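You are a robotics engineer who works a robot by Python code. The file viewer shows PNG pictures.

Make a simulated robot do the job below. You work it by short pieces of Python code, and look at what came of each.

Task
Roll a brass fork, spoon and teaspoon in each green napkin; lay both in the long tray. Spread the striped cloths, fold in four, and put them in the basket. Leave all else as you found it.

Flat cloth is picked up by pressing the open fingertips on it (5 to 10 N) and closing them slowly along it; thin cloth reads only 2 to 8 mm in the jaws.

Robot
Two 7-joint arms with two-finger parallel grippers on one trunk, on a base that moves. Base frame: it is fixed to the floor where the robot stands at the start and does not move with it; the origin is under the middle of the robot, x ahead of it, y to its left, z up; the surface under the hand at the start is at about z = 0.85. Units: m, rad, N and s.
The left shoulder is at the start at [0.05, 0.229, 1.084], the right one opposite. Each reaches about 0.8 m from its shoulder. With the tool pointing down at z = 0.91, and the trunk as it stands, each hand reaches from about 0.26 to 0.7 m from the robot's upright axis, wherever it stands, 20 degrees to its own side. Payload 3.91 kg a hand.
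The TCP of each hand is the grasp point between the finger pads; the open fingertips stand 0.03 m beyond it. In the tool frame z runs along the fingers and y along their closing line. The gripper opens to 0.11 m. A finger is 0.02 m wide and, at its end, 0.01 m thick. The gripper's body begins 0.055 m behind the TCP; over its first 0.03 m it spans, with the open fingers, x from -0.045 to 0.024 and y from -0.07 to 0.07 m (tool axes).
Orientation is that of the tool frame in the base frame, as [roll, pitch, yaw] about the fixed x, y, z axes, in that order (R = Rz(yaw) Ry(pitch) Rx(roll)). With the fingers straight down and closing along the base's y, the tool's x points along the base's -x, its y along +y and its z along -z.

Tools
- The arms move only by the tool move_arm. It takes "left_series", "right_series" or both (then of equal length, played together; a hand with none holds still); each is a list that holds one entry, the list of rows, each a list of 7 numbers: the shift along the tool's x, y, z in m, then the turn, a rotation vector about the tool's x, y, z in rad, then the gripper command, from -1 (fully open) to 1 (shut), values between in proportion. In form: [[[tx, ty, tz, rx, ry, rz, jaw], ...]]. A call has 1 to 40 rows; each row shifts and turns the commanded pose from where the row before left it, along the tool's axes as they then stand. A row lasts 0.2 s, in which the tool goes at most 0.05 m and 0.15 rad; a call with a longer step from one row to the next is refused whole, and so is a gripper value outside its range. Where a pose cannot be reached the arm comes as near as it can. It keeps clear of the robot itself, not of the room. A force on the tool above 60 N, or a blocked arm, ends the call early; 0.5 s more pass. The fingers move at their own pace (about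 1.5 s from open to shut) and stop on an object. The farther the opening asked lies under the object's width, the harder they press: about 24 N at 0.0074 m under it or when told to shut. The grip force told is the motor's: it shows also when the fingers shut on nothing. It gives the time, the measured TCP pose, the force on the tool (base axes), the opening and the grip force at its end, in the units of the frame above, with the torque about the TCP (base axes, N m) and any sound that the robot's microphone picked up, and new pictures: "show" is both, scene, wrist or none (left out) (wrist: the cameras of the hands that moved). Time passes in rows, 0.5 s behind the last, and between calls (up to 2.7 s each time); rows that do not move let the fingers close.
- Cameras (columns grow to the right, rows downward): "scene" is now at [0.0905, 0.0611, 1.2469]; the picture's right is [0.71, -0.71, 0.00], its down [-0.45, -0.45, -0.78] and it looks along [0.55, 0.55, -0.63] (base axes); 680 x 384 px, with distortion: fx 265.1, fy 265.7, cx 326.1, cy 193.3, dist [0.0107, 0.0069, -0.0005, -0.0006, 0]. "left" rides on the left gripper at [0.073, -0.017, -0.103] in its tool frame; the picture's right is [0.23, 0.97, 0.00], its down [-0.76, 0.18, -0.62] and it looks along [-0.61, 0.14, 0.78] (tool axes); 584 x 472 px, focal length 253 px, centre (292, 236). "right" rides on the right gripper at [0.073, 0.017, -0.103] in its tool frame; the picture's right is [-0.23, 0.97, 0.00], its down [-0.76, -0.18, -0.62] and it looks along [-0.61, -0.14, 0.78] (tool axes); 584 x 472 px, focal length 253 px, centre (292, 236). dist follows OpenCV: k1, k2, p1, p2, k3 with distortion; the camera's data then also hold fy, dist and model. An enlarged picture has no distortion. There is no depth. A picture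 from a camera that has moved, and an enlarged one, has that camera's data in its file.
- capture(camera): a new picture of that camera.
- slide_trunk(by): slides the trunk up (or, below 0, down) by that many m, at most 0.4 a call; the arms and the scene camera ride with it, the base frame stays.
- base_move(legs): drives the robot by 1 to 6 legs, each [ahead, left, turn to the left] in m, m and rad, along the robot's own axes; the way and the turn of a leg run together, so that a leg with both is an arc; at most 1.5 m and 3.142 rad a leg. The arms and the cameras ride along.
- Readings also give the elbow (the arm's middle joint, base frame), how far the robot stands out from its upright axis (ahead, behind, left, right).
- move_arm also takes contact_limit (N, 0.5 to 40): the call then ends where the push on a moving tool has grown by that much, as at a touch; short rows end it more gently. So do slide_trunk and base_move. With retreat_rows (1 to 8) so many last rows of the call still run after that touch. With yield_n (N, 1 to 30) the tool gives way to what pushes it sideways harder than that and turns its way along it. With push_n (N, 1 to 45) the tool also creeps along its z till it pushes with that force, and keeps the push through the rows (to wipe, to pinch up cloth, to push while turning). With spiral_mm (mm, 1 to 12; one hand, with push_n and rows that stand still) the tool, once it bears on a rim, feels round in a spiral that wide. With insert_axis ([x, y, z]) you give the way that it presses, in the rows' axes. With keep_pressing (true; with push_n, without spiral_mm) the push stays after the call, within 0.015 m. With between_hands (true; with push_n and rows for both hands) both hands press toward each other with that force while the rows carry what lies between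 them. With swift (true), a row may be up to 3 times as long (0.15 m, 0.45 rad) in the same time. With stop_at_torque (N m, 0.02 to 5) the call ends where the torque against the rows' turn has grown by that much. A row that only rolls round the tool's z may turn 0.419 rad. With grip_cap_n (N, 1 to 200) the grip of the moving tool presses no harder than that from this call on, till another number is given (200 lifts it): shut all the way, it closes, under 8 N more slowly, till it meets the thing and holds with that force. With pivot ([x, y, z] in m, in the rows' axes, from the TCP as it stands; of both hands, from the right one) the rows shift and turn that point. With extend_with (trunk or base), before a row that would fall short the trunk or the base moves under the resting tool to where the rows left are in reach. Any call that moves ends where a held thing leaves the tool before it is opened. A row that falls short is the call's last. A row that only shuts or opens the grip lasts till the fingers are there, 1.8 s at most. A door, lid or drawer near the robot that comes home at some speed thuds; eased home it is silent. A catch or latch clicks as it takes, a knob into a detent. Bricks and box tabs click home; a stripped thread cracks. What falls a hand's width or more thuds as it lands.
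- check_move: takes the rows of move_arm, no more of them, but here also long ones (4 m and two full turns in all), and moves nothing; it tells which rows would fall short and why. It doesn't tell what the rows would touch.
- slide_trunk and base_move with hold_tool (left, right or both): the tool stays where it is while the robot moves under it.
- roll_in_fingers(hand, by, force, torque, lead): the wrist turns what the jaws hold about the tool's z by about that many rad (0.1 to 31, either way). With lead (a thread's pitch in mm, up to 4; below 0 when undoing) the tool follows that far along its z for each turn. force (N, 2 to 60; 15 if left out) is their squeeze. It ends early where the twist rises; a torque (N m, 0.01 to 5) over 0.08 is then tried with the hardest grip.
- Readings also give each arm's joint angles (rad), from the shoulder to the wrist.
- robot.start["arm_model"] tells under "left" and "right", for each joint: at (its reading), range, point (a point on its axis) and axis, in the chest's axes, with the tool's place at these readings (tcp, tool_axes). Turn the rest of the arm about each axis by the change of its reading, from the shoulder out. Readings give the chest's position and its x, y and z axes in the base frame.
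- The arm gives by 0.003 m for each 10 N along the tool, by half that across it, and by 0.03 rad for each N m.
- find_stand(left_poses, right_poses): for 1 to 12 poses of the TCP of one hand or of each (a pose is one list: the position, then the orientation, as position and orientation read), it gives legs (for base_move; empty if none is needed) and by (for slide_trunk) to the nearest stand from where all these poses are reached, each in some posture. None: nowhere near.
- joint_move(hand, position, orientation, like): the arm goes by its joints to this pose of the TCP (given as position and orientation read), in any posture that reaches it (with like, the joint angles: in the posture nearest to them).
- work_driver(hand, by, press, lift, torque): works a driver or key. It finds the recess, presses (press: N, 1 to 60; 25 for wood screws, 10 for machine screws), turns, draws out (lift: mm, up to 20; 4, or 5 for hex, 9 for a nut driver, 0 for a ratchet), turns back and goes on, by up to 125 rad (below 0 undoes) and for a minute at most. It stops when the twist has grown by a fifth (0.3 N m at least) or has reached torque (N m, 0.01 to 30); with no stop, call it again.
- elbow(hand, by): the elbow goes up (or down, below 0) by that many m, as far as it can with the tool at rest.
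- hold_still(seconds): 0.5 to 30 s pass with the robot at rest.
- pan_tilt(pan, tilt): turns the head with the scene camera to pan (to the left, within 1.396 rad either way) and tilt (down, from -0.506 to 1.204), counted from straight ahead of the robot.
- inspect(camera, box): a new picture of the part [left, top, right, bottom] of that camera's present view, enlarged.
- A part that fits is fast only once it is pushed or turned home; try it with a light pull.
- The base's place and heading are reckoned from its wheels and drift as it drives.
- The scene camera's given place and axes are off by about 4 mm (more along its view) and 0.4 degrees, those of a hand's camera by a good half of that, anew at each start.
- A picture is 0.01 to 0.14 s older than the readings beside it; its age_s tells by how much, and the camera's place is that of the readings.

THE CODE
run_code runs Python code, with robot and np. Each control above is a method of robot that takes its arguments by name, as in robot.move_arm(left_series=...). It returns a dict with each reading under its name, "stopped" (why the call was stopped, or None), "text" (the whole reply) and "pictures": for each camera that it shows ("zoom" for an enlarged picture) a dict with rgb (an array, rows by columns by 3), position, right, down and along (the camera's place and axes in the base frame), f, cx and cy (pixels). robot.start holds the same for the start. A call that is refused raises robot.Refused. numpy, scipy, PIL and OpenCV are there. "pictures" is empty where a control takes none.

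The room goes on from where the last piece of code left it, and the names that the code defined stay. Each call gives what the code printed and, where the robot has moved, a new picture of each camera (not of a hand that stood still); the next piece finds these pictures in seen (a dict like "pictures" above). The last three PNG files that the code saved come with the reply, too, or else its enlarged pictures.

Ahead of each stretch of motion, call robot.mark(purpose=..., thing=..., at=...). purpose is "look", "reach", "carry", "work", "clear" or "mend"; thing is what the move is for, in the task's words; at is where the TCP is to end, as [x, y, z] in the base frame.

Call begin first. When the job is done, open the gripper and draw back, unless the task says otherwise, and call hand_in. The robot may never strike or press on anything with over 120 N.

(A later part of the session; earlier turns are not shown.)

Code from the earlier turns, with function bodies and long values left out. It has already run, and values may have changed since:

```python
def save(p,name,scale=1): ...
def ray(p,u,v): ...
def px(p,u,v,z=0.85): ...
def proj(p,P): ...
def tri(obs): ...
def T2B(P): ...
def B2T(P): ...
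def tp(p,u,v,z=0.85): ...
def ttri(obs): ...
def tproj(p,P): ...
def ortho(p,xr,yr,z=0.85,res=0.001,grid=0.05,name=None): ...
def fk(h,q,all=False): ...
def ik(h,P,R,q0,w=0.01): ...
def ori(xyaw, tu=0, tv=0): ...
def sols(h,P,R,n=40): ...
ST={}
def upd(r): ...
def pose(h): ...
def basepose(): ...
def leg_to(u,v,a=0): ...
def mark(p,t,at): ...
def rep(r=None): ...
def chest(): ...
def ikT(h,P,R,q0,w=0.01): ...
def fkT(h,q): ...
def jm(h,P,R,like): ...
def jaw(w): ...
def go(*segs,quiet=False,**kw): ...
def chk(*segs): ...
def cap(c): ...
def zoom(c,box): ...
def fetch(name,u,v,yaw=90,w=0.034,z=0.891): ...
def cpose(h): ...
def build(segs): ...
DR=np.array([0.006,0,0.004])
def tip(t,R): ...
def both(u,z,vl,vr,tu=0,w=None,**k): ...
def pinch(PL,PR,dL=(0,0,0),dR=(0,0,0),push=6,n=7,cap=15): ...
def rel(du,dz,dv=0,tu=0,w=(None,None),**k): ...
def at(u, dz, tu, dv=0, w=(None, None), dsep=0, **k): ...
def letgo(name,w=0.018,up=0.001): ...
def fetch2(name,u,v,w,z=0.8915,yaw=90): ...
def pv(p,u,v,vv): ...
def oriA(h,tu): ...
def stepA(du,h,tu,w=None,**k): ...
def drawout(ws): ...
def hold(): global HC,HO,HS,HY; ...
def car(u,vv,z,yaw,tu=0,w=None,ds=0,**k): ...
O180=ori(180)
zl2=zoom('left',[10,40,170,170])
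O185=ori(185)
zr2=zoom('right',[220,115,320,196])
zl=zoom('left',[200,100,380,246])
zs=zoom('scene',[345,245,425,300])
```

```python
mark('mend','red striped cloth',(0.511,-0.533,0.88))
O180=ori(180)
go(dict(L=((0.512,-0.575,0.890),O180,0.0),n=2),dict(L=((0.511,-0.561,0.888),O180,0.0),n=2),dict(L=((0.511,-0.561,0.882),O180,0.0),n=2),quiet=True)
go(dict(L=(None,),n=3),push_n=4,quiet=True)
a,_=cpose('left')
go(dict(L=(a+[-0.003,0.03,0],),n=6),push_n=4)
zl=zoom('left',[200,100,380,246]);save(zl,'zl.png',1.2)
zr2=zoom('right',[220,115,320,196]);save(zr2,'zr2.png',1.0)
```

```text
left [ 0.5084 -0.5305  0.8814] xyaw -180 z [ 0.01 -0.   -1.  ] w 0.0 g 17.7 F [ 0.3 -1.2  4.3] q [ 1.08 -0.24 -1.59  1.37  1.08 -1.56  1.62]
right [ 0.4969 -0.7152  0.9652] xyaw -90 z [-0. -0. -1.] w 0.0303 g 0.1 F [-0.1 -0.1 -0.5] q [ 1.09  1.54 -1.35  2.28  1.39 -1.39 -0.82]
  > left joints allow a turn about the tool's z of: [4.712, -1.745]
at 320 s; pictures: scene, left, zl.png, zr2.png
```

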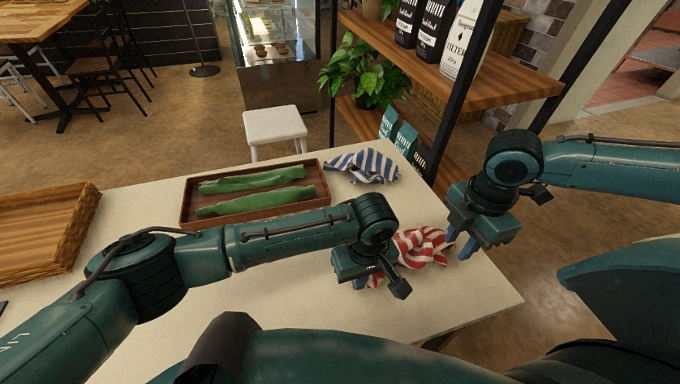

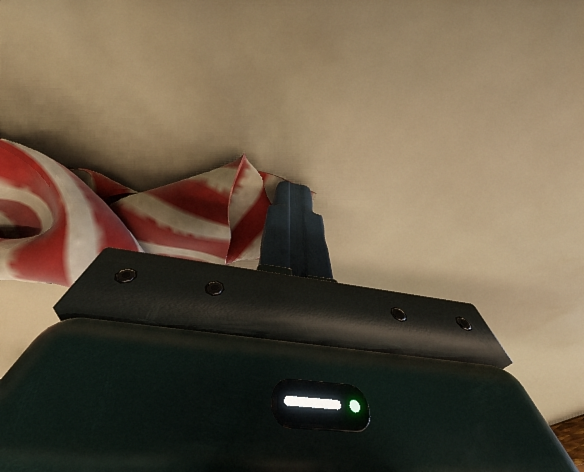

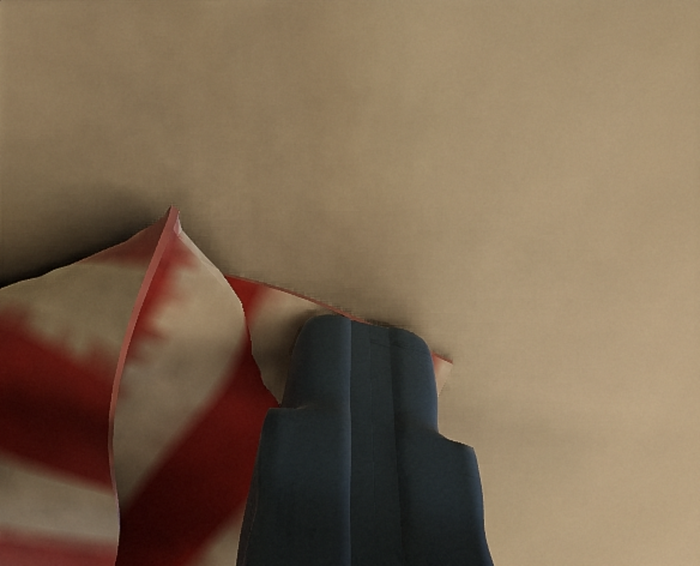

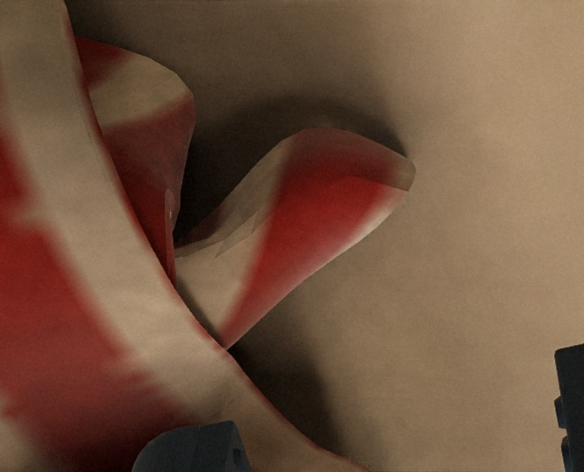

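```python
mark('reach','red striped cloth',(0.509,-0.545,0.881))
a,Ra=cpose('left');t=a+0.03*Ra[:,2];print(t)
Rl=ori(180,0,-4)
go(dict(L=(tip(t+[0,0,0.0005],Rl),Rl,0.0),n=1),dict(L=(tip(t+[0,-0.016,0.0015],Rl),Rl,0.032),n=7,ramp=True),dict(L=(None,),n=1),push_n=4)
zl=zoom('left',[200,100,380,246]);save(zl,'zl.png',1.2)
zs=zoom('scene',[335,250,415,305]);save(zs,'zs.png',1.2)
```

```text
[ 0.5086 -0.5304  0.8501]
left [ 0.5094 -0.5438  0.8821] xyaw -180 z [-0.   -0.06 -1.  ] w 0.0322 g 0.0 F [-0.6  0.6  3.8] q [ 1.06 -0.25 -1.57  1.35  1.07 -1.52  1.6 ]
right [ 0.4969 -0.7152  0.9651] xyaw -90 z [-0. -0. -1.] w 0.0303 g 0.1 F [-0.4 -0.2 -0.1] q [ 1.09  1.54 -1.35  2.28  1.39 -1.39 -0.82]
  > left joints allow a turn about the tool's z of: [4.712, -1.745]
at 322 s; pictures: scene, left, zl.png, zs.png
```

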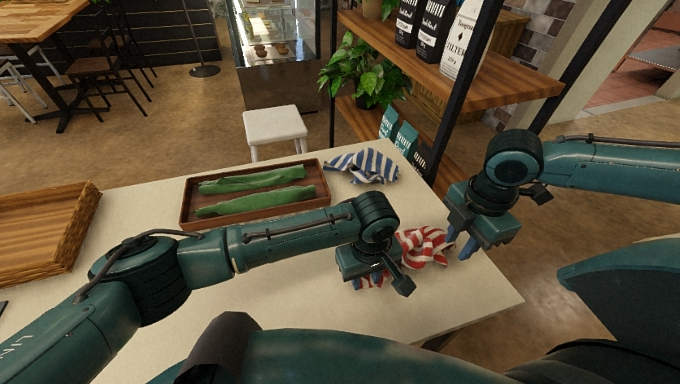

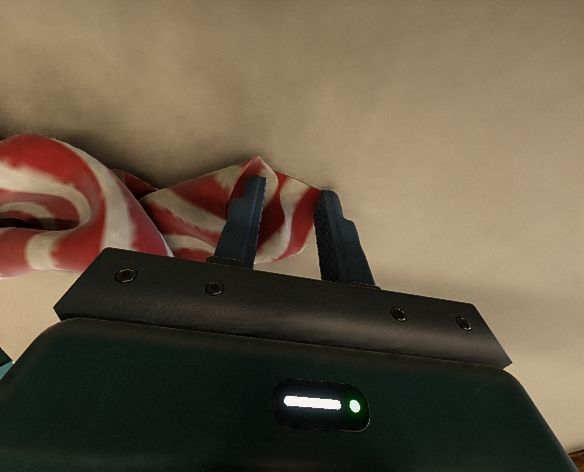

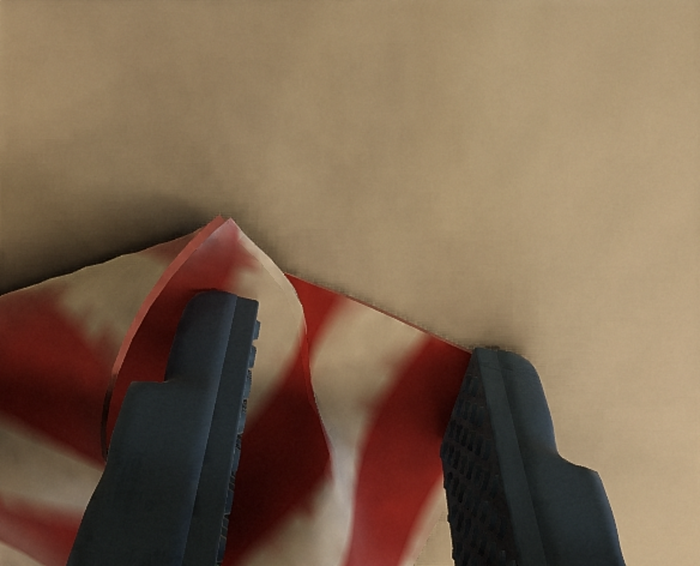

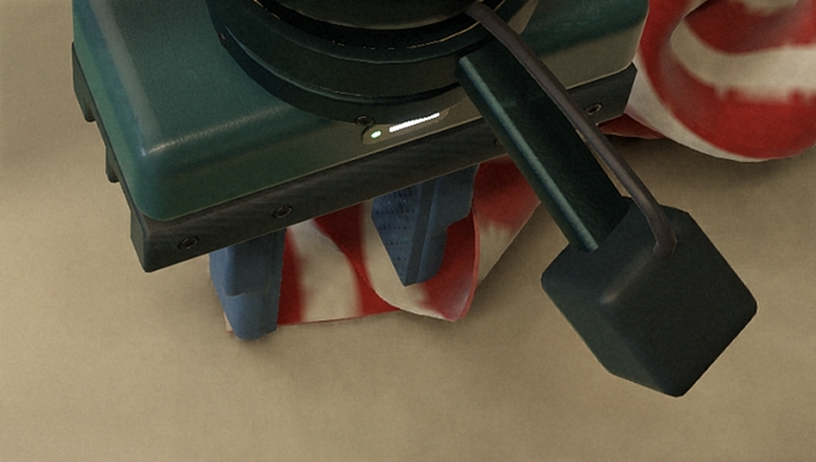

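```python
mark('work','red striped cloth',(0.509,-0.567,0.881))
a,Ra=cpose('left');t=a+0.03*Ra[:,2];print(t)
R1=ori(180,0,-2.5);R2=ori(180,0,-1.0)
go(dict(L=(tip(t+[0,0,-0.0005],R1),R1,0.032),n=2),dict(L=(tip(t+[0,-0.023,-0.0005],R2),R2,0.078),n=8,ramp=True),dict(L=(None,),n=1),push_n=6)
zl=zoom('left',[170,90,390,268]);save(zl,'zl.png',1.4)
zs=zoom('scene',[335,240,435,305]);save(zs,'zs.png',1.2)
```

```text
[ 0.5094 -0.5458  0.851 ]
left [ 0.509  -0.5677  0.8813] xyaw 180 z [ 0.   -0.01 -1.  ] w 0.0777 g 0.1 F [-0.3  1.1  5.6] q [ 1.07 -0.36 -1.58  1.19  1.07 -1.54  1.56]
right [ 0.4968 -0.7151  0.9653] xyaw -90 z [-0. -0. -1.] w 0.0303 g 0.1 F [-0.1 -0.4 -0.5] q [ 1.09  1.54 -1.35  2.28  1.39 -1.39 -0.82]
  > left joints allow a turn about the tool's z of: [4.538, -1.047]
at 324 s; pictures: scene, left, zl.png, zs.png
```

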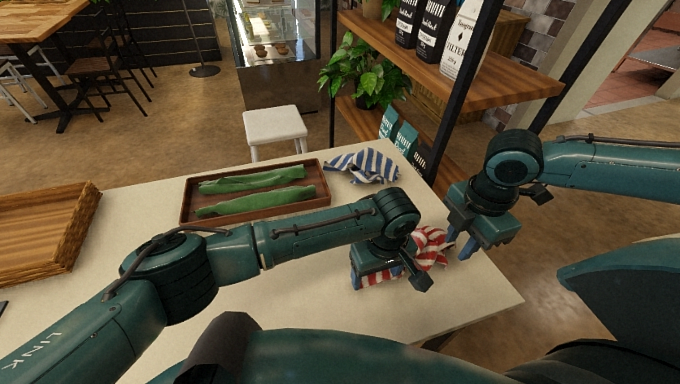

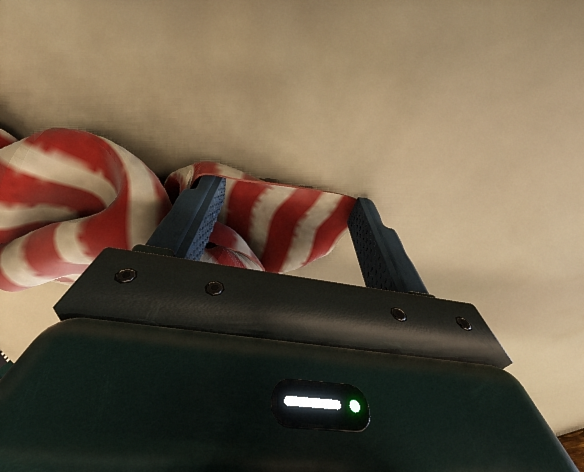

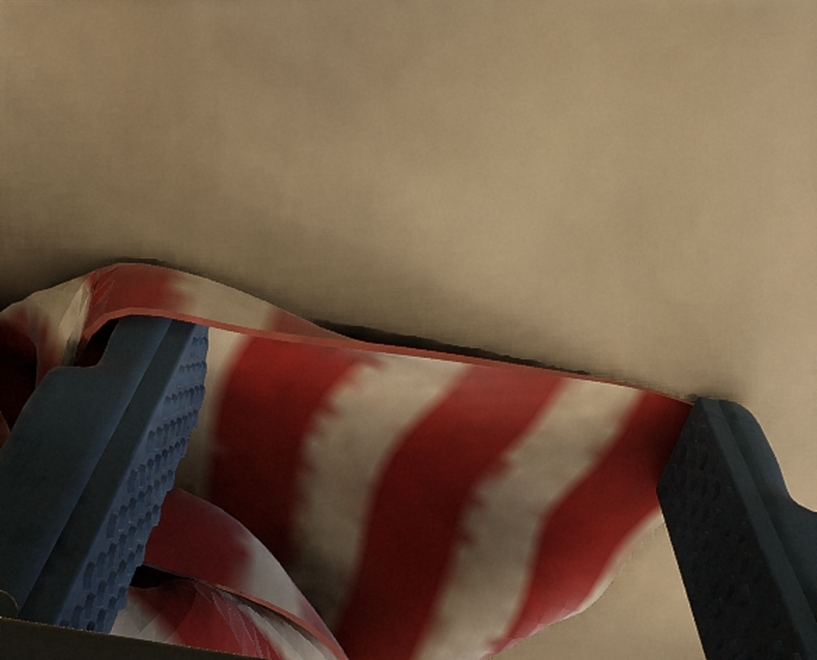

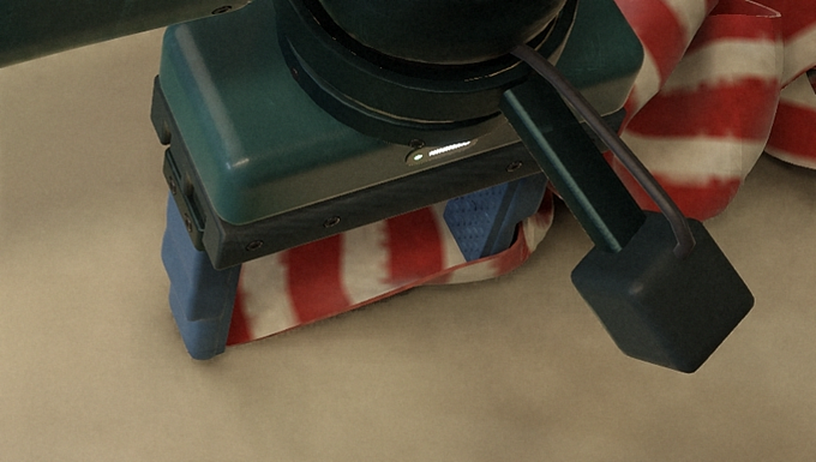

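```python
for nm,(c,r_) in dict(h1=(660,510),h2=(590,605),c1=(690,403),c2=(560,377),c3=(475,363)).items(): print(nm,tp(zl,c/1.4,r_/1.4,0.852))
mark('reach','red striped cloth',(0.511,-0.543,0.881))
Rl=ori(170)
go(dict(L=((0.509,-0.567,0.895),ori(180),0.078),n=2),dict(L=((0.510,-0.544,0.895),Rl,0.03),n=5,ramp=True),dict(L=(None,),n=1))
zl=zoom('left',[200,100,380,246]);save(zl,'zl.png',1.4)
zr2=zoom('right',[220,115,320,196]);save(zr2,'zr2.png',1.0)
```

```text
h1 [ 0.5229 -0.5273  0.852 ]
h2 [ 0.547  -0.5322  0.852 ]
c1 [ 0.5017 -0.5303  0.852 ]
c2 [ 0.502  -0.5518  0.852 ]
c3 [ 0.5028 -0.5654  0.852 ]
left [ 0.5103 -0.5443  0.894 ] xyaw 170 z [-0.   -0.01 -1.  ] w 0.0311 g 0.0 F [-0.2 -0.2  0.4] q [ 1.1  -0.28 -1.57  1.32  1.1  -1.58  1.43]
right [ 0.497  -0.7152  0.9651] xyaw -90 z [-0. -0. -1.] w 0.0303 g 0.1 F [-0.1  0.1 -0.1] q [ 1.09  1.54 -1.35  2.28  1.39 -1.39 -0.82]
  > left joints allow a turn about the tool's z of: [4.363, -1.745]
at 326 s; pictures: scene, left, zl.png, zr2.png
```

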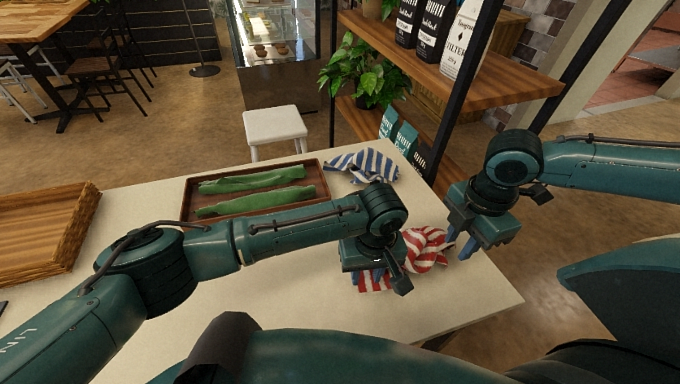

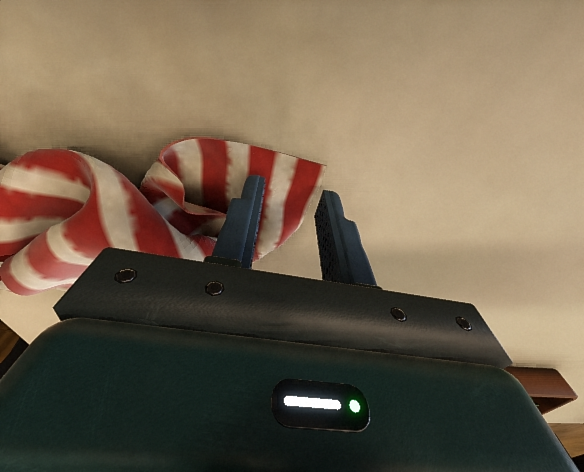

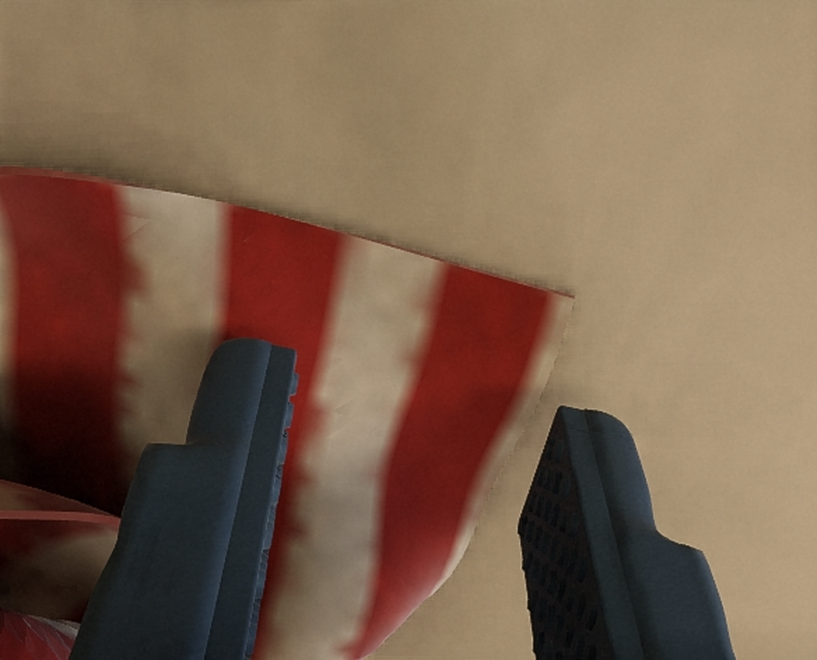

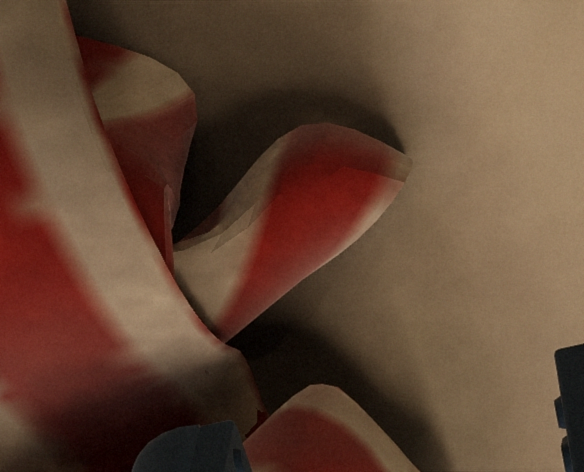

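```python
for nm,(c,r_) in dict(corner=(573,297),h1=(540,400),h2=(478,515),c1=(445,264),c2=(228,205)).items(): print(nm,tp(zl,c/1.4,r_/1.4,0.852))
print('C2',tp(zr2,412,165,0.856),tp(zr2,315,124,0.86),tp(zr2,330,262,0.862),tp(zr2,225,343,0.862),tp(zr2,180,248,0.86),'pile',tp(zr2,225,345,0.89))
```

```text
corner [ 0.4955 -0.5243  0.852 ]
h1 [ 0.5108 -0.5268  0.852 ]
h2 [ 0.5305 -0.5339  0.852 ]
c1 [ 0.492  -0.5415  0.852 ]
c2 [ 0.4859 -0.5693  0.852 ]
C2 [ 0.4964 -0.7188  0.856 ] [ 0.5079 -0.7285  0.86  ] [ 0.5107 -0.7099  0.862 ] [ 0.5293 -0.7013  0.862 ] [ 0.5316 -0.716   0.86  ] pile [ 0.5226 -0.7128  0.89  ]
at 326 s; pictures: none, as the robot has not moved
```

```python
Rl=ori(168)
go(dict(L=((0.5030,-0.5457,0.889),Rl,0.031),n=2),quiet=True)
pinch(np.array((0.5030,-0.5457,0.884)),None,push=7,n=8,cap=15)
zl=zoom('left',[200,100,380,246]);save(zl,'zl.png',1.2)
zr2=zoom('right',[220,115,320,196]);save(zr2,'zr2.png',1.0)
```

```text
left [ 0.5033 -0.5469  0.881 ] xyaw 168 z [-0. -0. -1.] w 0.0126 g 13.0 F [-1.1 -1.7  6.6] q [ 1.07 -0.3  -1.6   1.3   1.08 -1.56  1.4 ]
right [ 0.4968 -0.7153  0.9651] xyaw -90 z [-0. -0. -1.] w 0.0303 g 0.2 F [ 0.   0.  -0.3] q [ 1.09  1.54 -1.35  2.28  1.39 -1.39 -0.82]
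  > left joints allow a turn about the tool's z of: [4.363, -1.745]
at 332 s; pictures: scene, left, zl.png, zr2.png
```

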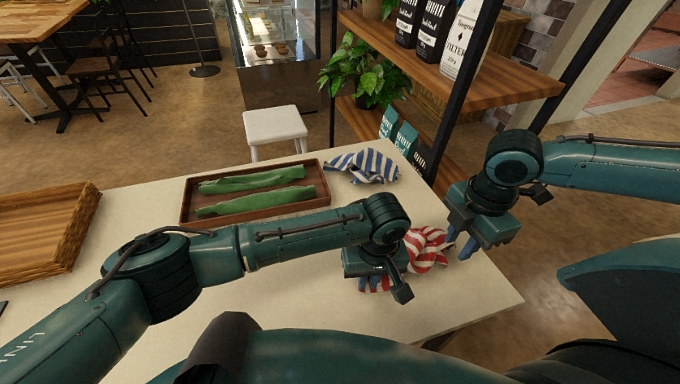

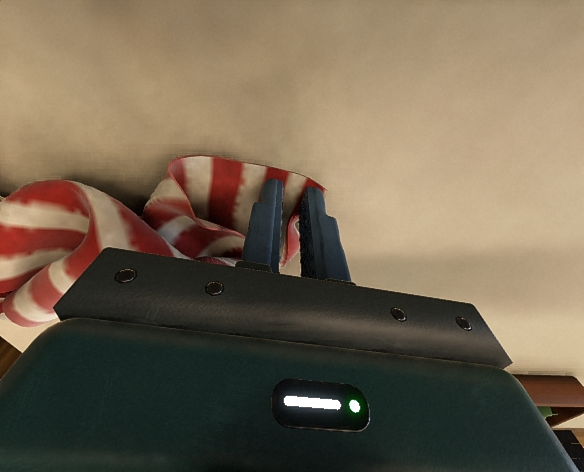

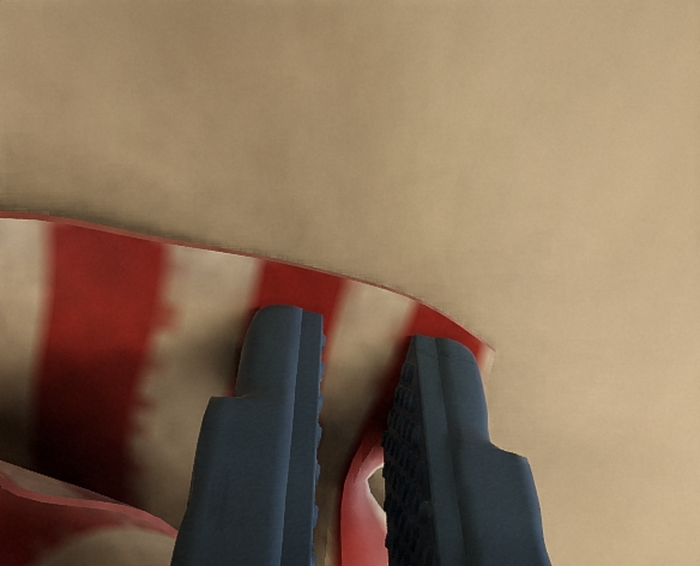

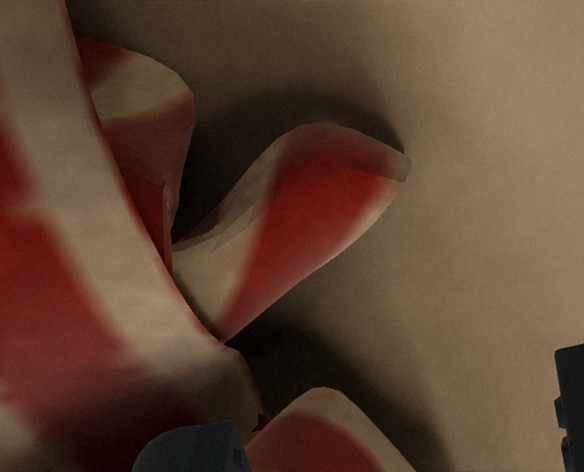

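```python
go(dict(L=(None,None,0.0),n=6),push_n=5,grip_cap_n=200)
zl=zoom('left',[230,130,360,236]);save(zl,'zl.png',1.3)
zs=zoom('scene',[345,260,415,305]);save(zs,'zs.png',1.2)
```

```text
left [ 0.5033 -0.5466  0.8811] xyaw 168 z [ 0. -0. -1.] w 0.0111 g 24.0 F [-0.4 -0.2  4.7] q [ 1.07 -0.3  -1.6   1.31  1.08 -1.56  1.4 ]
right [ 0.4968 -0.7152  0.9652] xyaw -90 z [-0. -0. -1.] w 0.0303 g 0.0 F [-0.1 -0.1 -0.4] q [ 1.09  1.54 -1.35  2.28  1.39 -1.39 -0.82]
  > left joints allow a turn about the tool's z of: [4.363, -1.745]
at 334 s; pictures: scene, zl.png, zs.png
```

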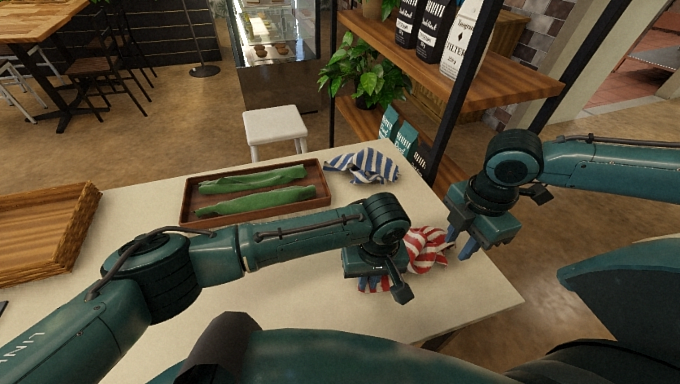

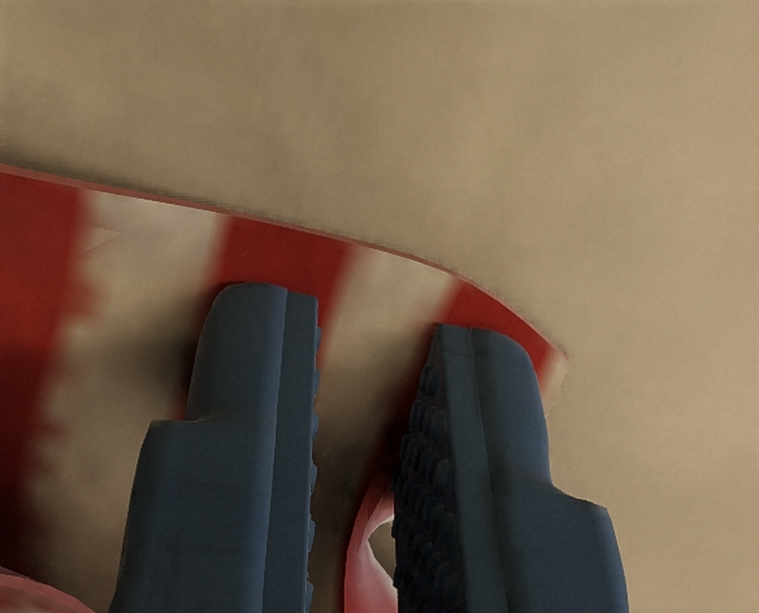

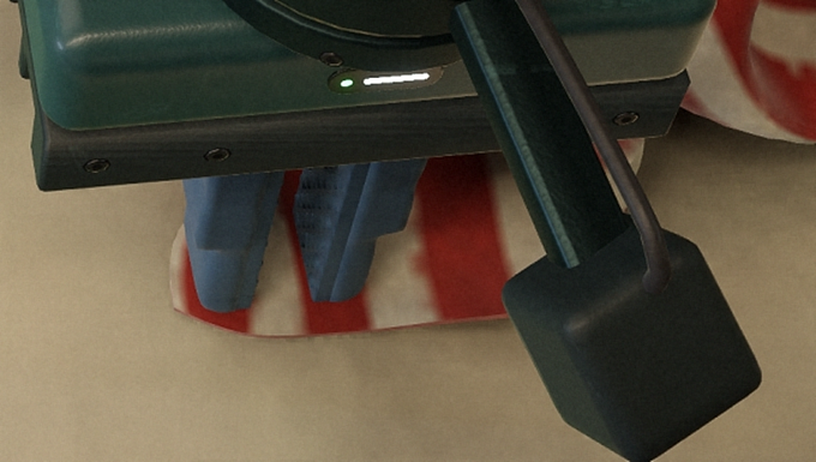

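```python
mark('work','red striped cloth',(0.503,-0.535,0.90))
Rl=ori(165,0,-10)
go(dict(L=((0.5033,-0.5466,0.888),ori(168),0.0),n=3),dict(L=(tip((0.503,-0.545,0.872),Rl),Rl,0.0),n=3))
zl=zoom('left',[220,120,370,242]);save(zl,'zl.png',1.2)
zs=zoom('scene',[340,255,420,305]);save(zs,'zs.png',1.2)
```

```text
left [ 0.5031 -0.5393  0.9009] xyaw 166 z [ 0.   -0.17 -0.99] w 0.003 g 5.7 F [ 0.3 -0.6  0. ] q [ 1.06 -0.16 -1.54  1.51  1.05 -1.47  1.39]
right [ 0.497  -0.7152  0.9652] xyaw -90 z [-0. -0. -1.] w 0.0303 g 0.0 F [-0.1 -0.2 -0.7] q [ 1.09  1.54 -1.35  2.28  1.39 -1.39 -0.82]
  > left joints allow a turn about the tool's z of: [4.538, -1.92]
at 335 s; pictures: scene, left, zl.png, zs.png
```

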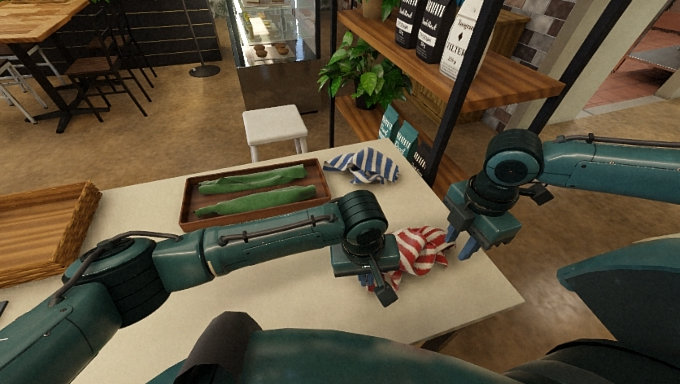

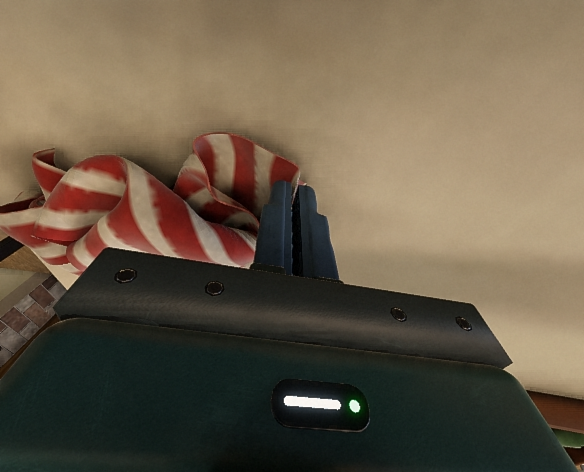

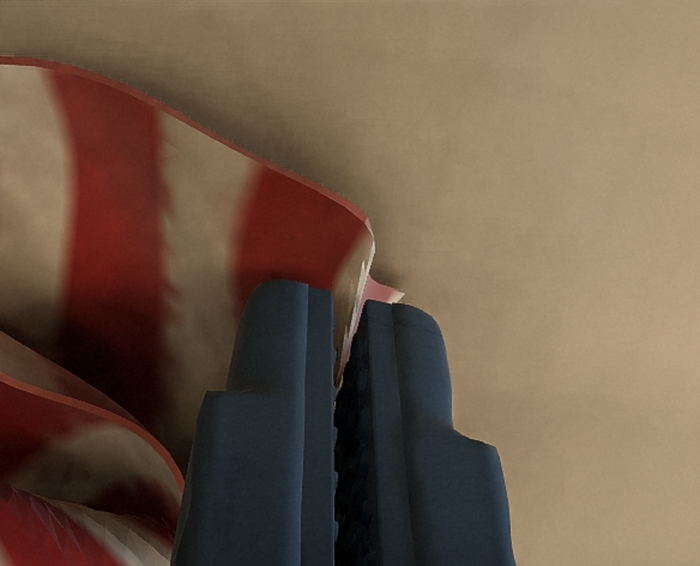

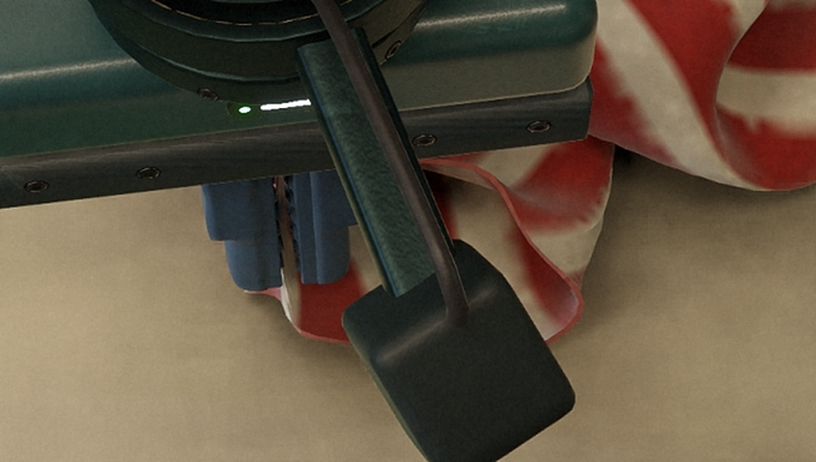

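```python
zr2=zoom('right',[220,115,320,196])
print('C2',tp(zr2,412,165,0.856))
mark('reach','red striped cloth',(0.507,-0.716,0.885))
Rr=ori(-158)
r=chk(dict(R=((0.504,-0.718,0.915),Rr,0.042),n=9))
go(dict(R=((0.500,-0.718,0.915),Rr,0.042),n=9))
zr=zoom('right',[200,90,380,236]);save(zr,'zr.png',1.4);save(zr2,'zr2.png',1)
```

```text
C2 [ 0.4965 -0.7188  0.856 ]
9 every row is in reach
left [ 0.5033 -0.5393  0.9009] xyaw 165 z [-0.   -0.17 -0.99] w 0.003 g 5.4 F [-0.1 -0.3  0. ] q [ 1.07 -0.17 -1.54  1.5   1.05 -1.48  1.39]
right [ 0.5007 -0.7179  0.9141] xyaw -158 z [-0.    0.01 -1.  ] w 0.0422 g 0.1 F [-0.2 -0.2 -0.4] q [ 0.95  1.48 -1.37  2.21  1.28 -1.27  0.38]
  > right joints allow a turn about the tool's z of: [2.618, -3.316]
at 338 s; pictures: scene, right, zr.png, zr2.png
```

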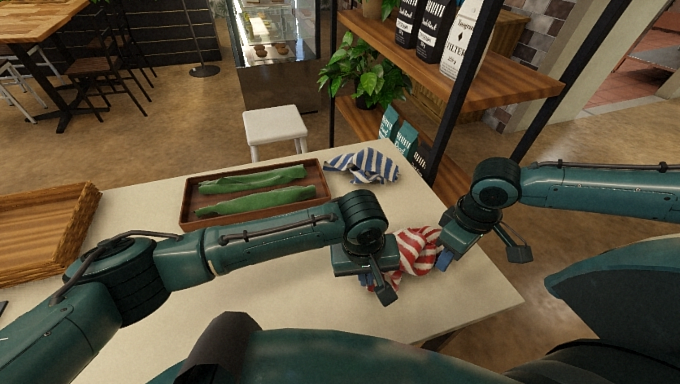

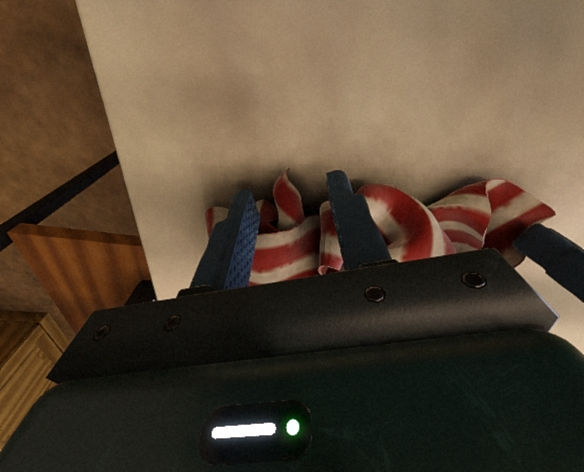

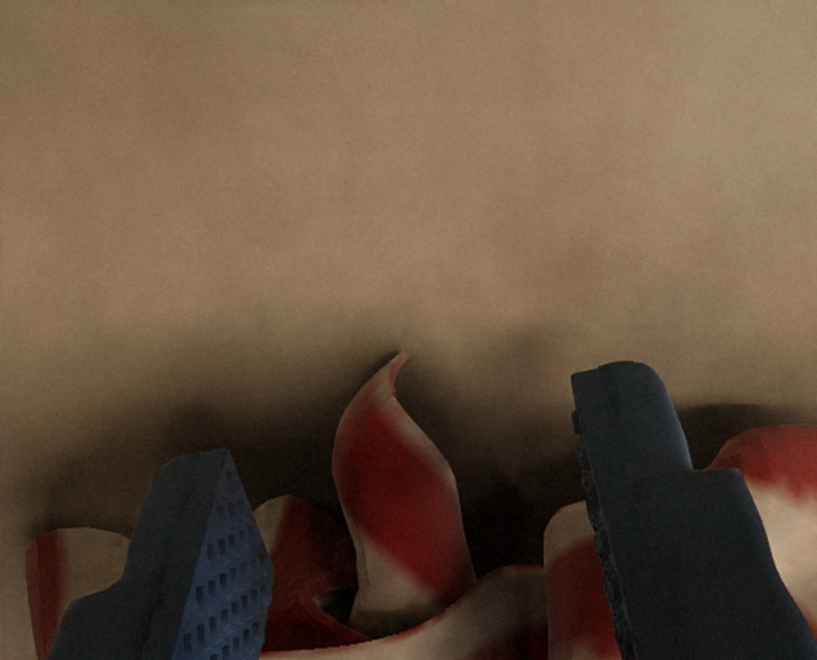

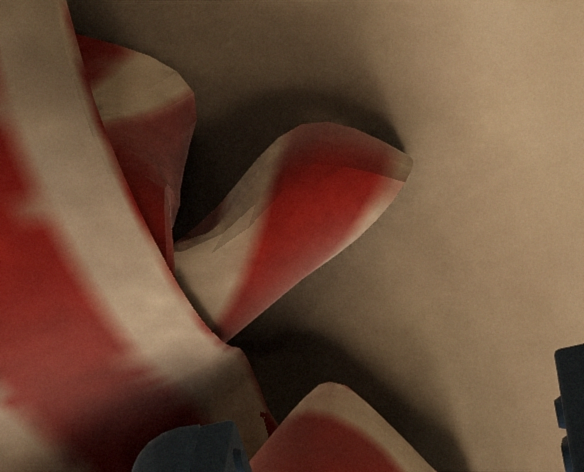

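```python
print('tip',ttri([(zr,404/1.4,353/1.4),(zr2,410,157)]))
print('bend',ttri([(zr,393/1.4,400/1.4),(zr2,405,182)]))
print('v2',ttri([(zr,453/1.4,475/1.4),(zr2,335,258)]))
print('left sil',tp(zr,334/1.4,450/1.4,0.862),tp(zr,352/1.4,545/1.4,0.862),'v3',tp(zr,474/1.4,580/1.4,0.862))
print('pile',tp(zr,510/1.4,567/1.4,0.885),tp(zr,560/1.4,510/1.4,0.895),tp(zr,285/1.4,497/1.4,0.865))
```

```text
tip (array([ 0.4965, -0.7196,  0.8544]), [array([0.7, 0.8]), array([ 0.5, -1.6])])
bend (array([ 0.4968, -0.7212,  0.8697]), [array([-0.1,  0. ]), array([-0.1, -0. ])])
v2 (array([ 0.5098, -0.7108,  0.8647]), [array([-1.8, -1.7]), array([-1.1,  3.6])])
left sil [ 0.5099 -0.7286  0.862 ] [ 0.5265 -0.724   0.862 ] v3 [ 0.5304 -0.7033  0.862 ]
pile [ 0.5121 -0.7026  0.885 ] [ 0.4964 -0.7001  0.895 ] [ 0.5174 -0.7352  0.865 ]
at 338 s; pictures: none, as the robot has not moved
```

```python
Rr=ori(-160)
go(dict(R=((0.504,-0.7185,0.8875),Rr,0.04),n=3),quiet=True)
go(dict(R=(None,),n=3),push_n=2,quiet=True)
go(dict(R=(None,None,0.0),L=(None,None,0.0),n=6,ramp=True),dict(R=(None,),n=3),grip_cap_n=22)
zr=zoom('right',[220,120,370,242]);save(zr,'zr.png',1.2)
```

```text
left [ 0.5033 -0.5393  0.9009] xyaw 165 z [-0.   -0.17 -0.99] w 0.003 g 5.9 F [-0.1 -0.4  0. ] q [ 1.07 -0.17 -1.54  1.5   1.05 -1.48  1.39]
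right [ 0.504  -0.7187  0.8848] xyaw -160 z [-0. -0. -1.] w 0.0026 g 23.6 F [-0.1 -0.5 -0.6] q [ 0.9   1.44 -1.4   2.15  1.21 -1.21  0.42]
  > left joints allow a turn about the tool's z of: [4.538, -1.92]
  > right joints allow a turn about the tool's z of: [2.443, -3.316]
at 343 s; pictures: scene, right, zr.png
```

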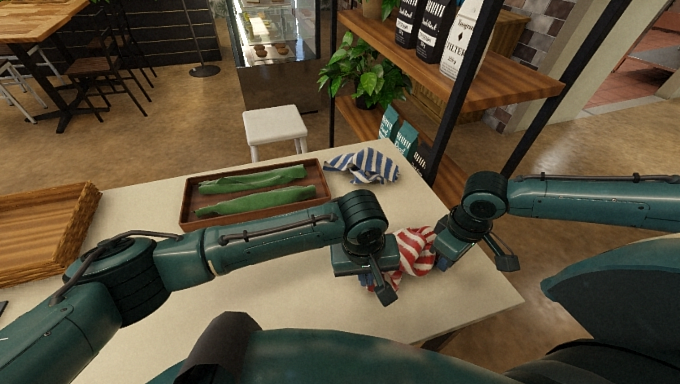

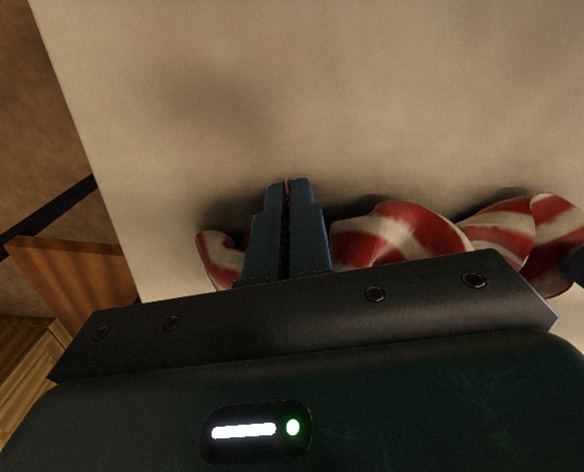

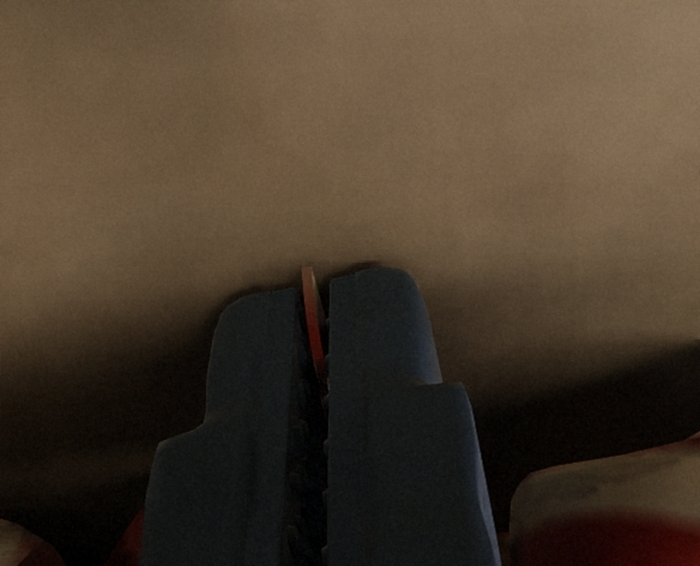

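```python
def two(u,vc,sep,z,tu=0,yl=90,yr=-90,w=None,**k):
    Rl,Rr=ori(yl,tu),ori(yr,tu)
    return dict(L=(tip((u,vc+sep/2,z),Rl),Rl,w),R=(tip((u,vc-sep/2,z),Rr)+DR,Rr,w),**k)
for tu in (0,20,35,50):
    print(tu);chk(two(0.50,-0.61,0.20,0.94,0,135,-130,n=6),two(0.50,-0.53,0.22,1.06,tu/2,n=8),two(0.50,-0.42,0.23,1.19,tu,n=8),two(0.44,-0.40,0.28,1.19,tu,n=4),two(0.57,-0.40,0.28,1.0,tu/2,n=8),two(0.70,-0.40,0.28,0.86,0,n=6))
```

```text
0
40 every row is in reach
20
40 right hand would fall short: row 27, 28 (row 27: joint 4 at its end (1 is at the shoulder); short by 0.03 m and 0.017 rad; another posture of the arm reaches the last pose; with extend_with the robot looks for a place from which the rows are in reach)
35
40 left hand would fall short: row 24, 25, 26 (row 24: the arm would meet the robot's body; short by 0.019 m and 0.0 rad; another posture of the arm reaches the last pose; with extend_with the robot looks for a place from which the rows are in reach)
right hand would fall short: row 12, 13, 14, 15, 16, 18, 23, 24, 25, 26 (row 12: joint 4 at its end (1 is at the shoulder); short by 0.009 m and 0.052 rad; another posture of the arm reaches the last pose; with extend_with the robot looks for a place from which the rows are in reach)
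50
40 left hand would fall short: row 20, 21, 22, 23, 24, 25, 26 (row 20: the arm would meet the robot's body; short by 0.017 m and 0.052 rad; another posture of the arm reaches the last pose; with extend_with the robot looks for a place from which the rows are in reach)
right hand would fall short: row 11, 12, 13, 14, 15, 16, 17, 18, 20, 23, 24, 25, 26 (row 11: joint 4 at its end (1 is at the shoulder); short by 0.016 m and 0.105 rad; another posture of the arm reaches the last pose; with extend_with the robot looks for a place from which the rows are in reach)
at 343 s; pictures: scene
```

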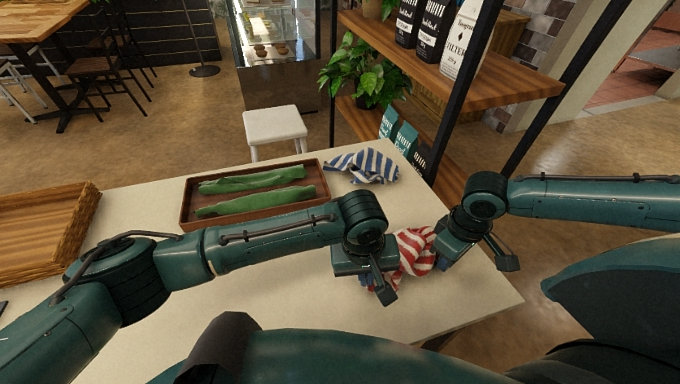

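```python
mark('work','red striped cloth',(0.52,-0.32,1.2))
go(two(0.503,-0.615,0.20,0.93,0,135,-130,n=6),two(0.51,-0.54,0.22,1.05,0,n=8),two(0.53,-0.43,0.235,1.17,0,n=7))
zs=zoom('scene',[150,130,490,322]);save(zs,'zs.png',1.6)
```

```text
left [ 0.5292 -0.3118  1.1997] xyaw 90 z [ 0.  0. -1.] w 0.003 g 6.1 F [-0.3  0.   0. ] q [ 1.92  0.45 -1.37  1.95  2.   -1.77  0.01]
right [ 0.5341 -0.548   1.2045] xyaw -90 z [ 0. -0. -1.] w 0.0026 g 24.1 F [ 0.1 -0.1 -0.9] q [ 1.92  0.87 -1.35  2.08  2.02 -1.86 -0.26]
  > left joints allow a turn about the tool's z of: [2.967, -3.665]
  > right joints allow a turn about the tool's z of: [3.665, -2.793]
at 348 s; pictures: scene, right, left, zs.png
```

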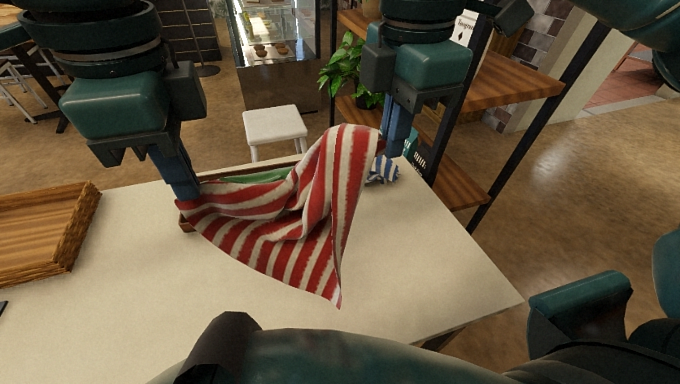

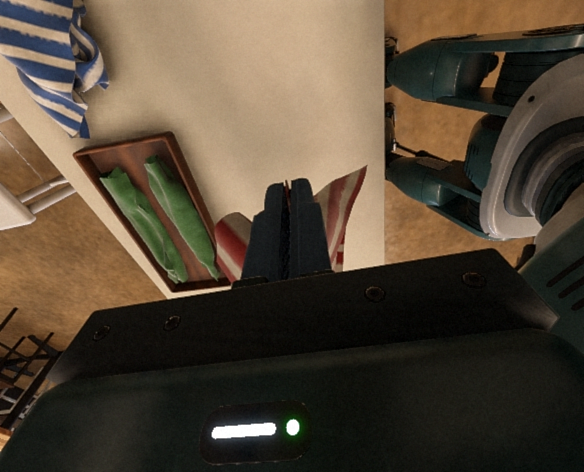

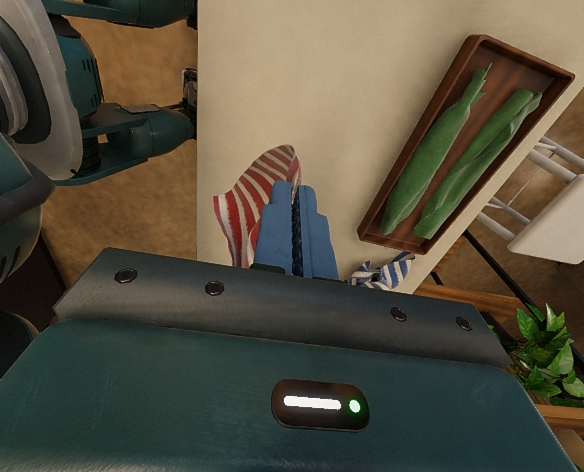

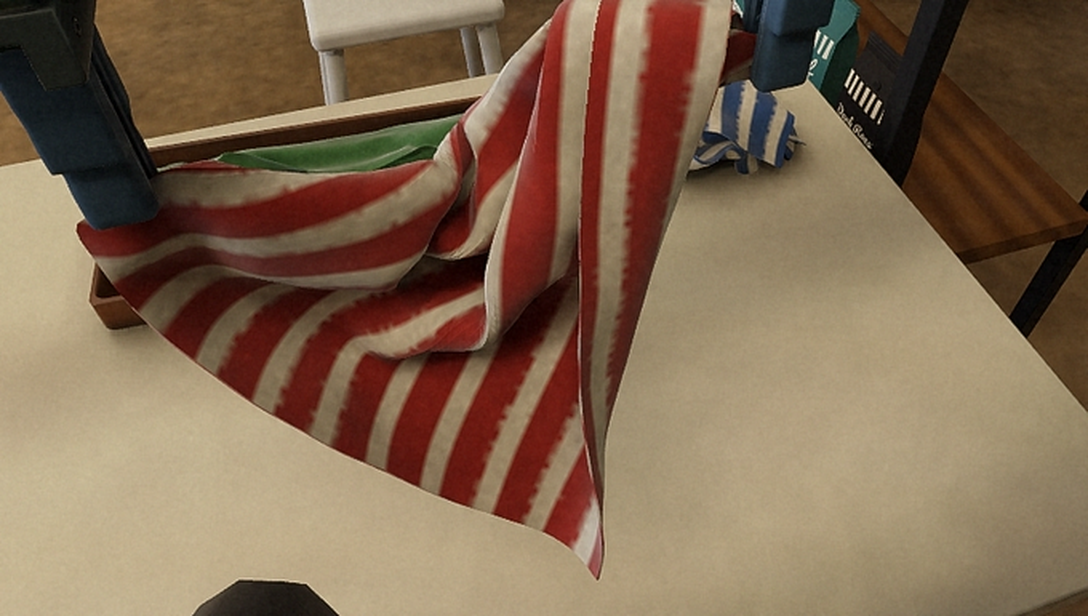

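```python
zs=zoom('scene',[250,105,430,225]);save(zs,'zs.png',1.8)
zr=zoom('right',[190,140,390,302]);save(zr,'zr.png',1.5)
zl=zoom('left',[180,120,380,282]);save(zl,'zl.png',1.5)
s=cap('scene');l=cap('left');r=cap('right')
print('C4',ttri([(s,340,309),(l,214,196),(r,367,166)]))
```

```text
C4 (array([ 0.4426, -0.4537,  0.9615]), [array([-1.6, -0.1]), array([1.3, 0.8]), array([ 2.1, -1.3])])
at 349 s; pictures: zs.png, zr.png, zl.png
```

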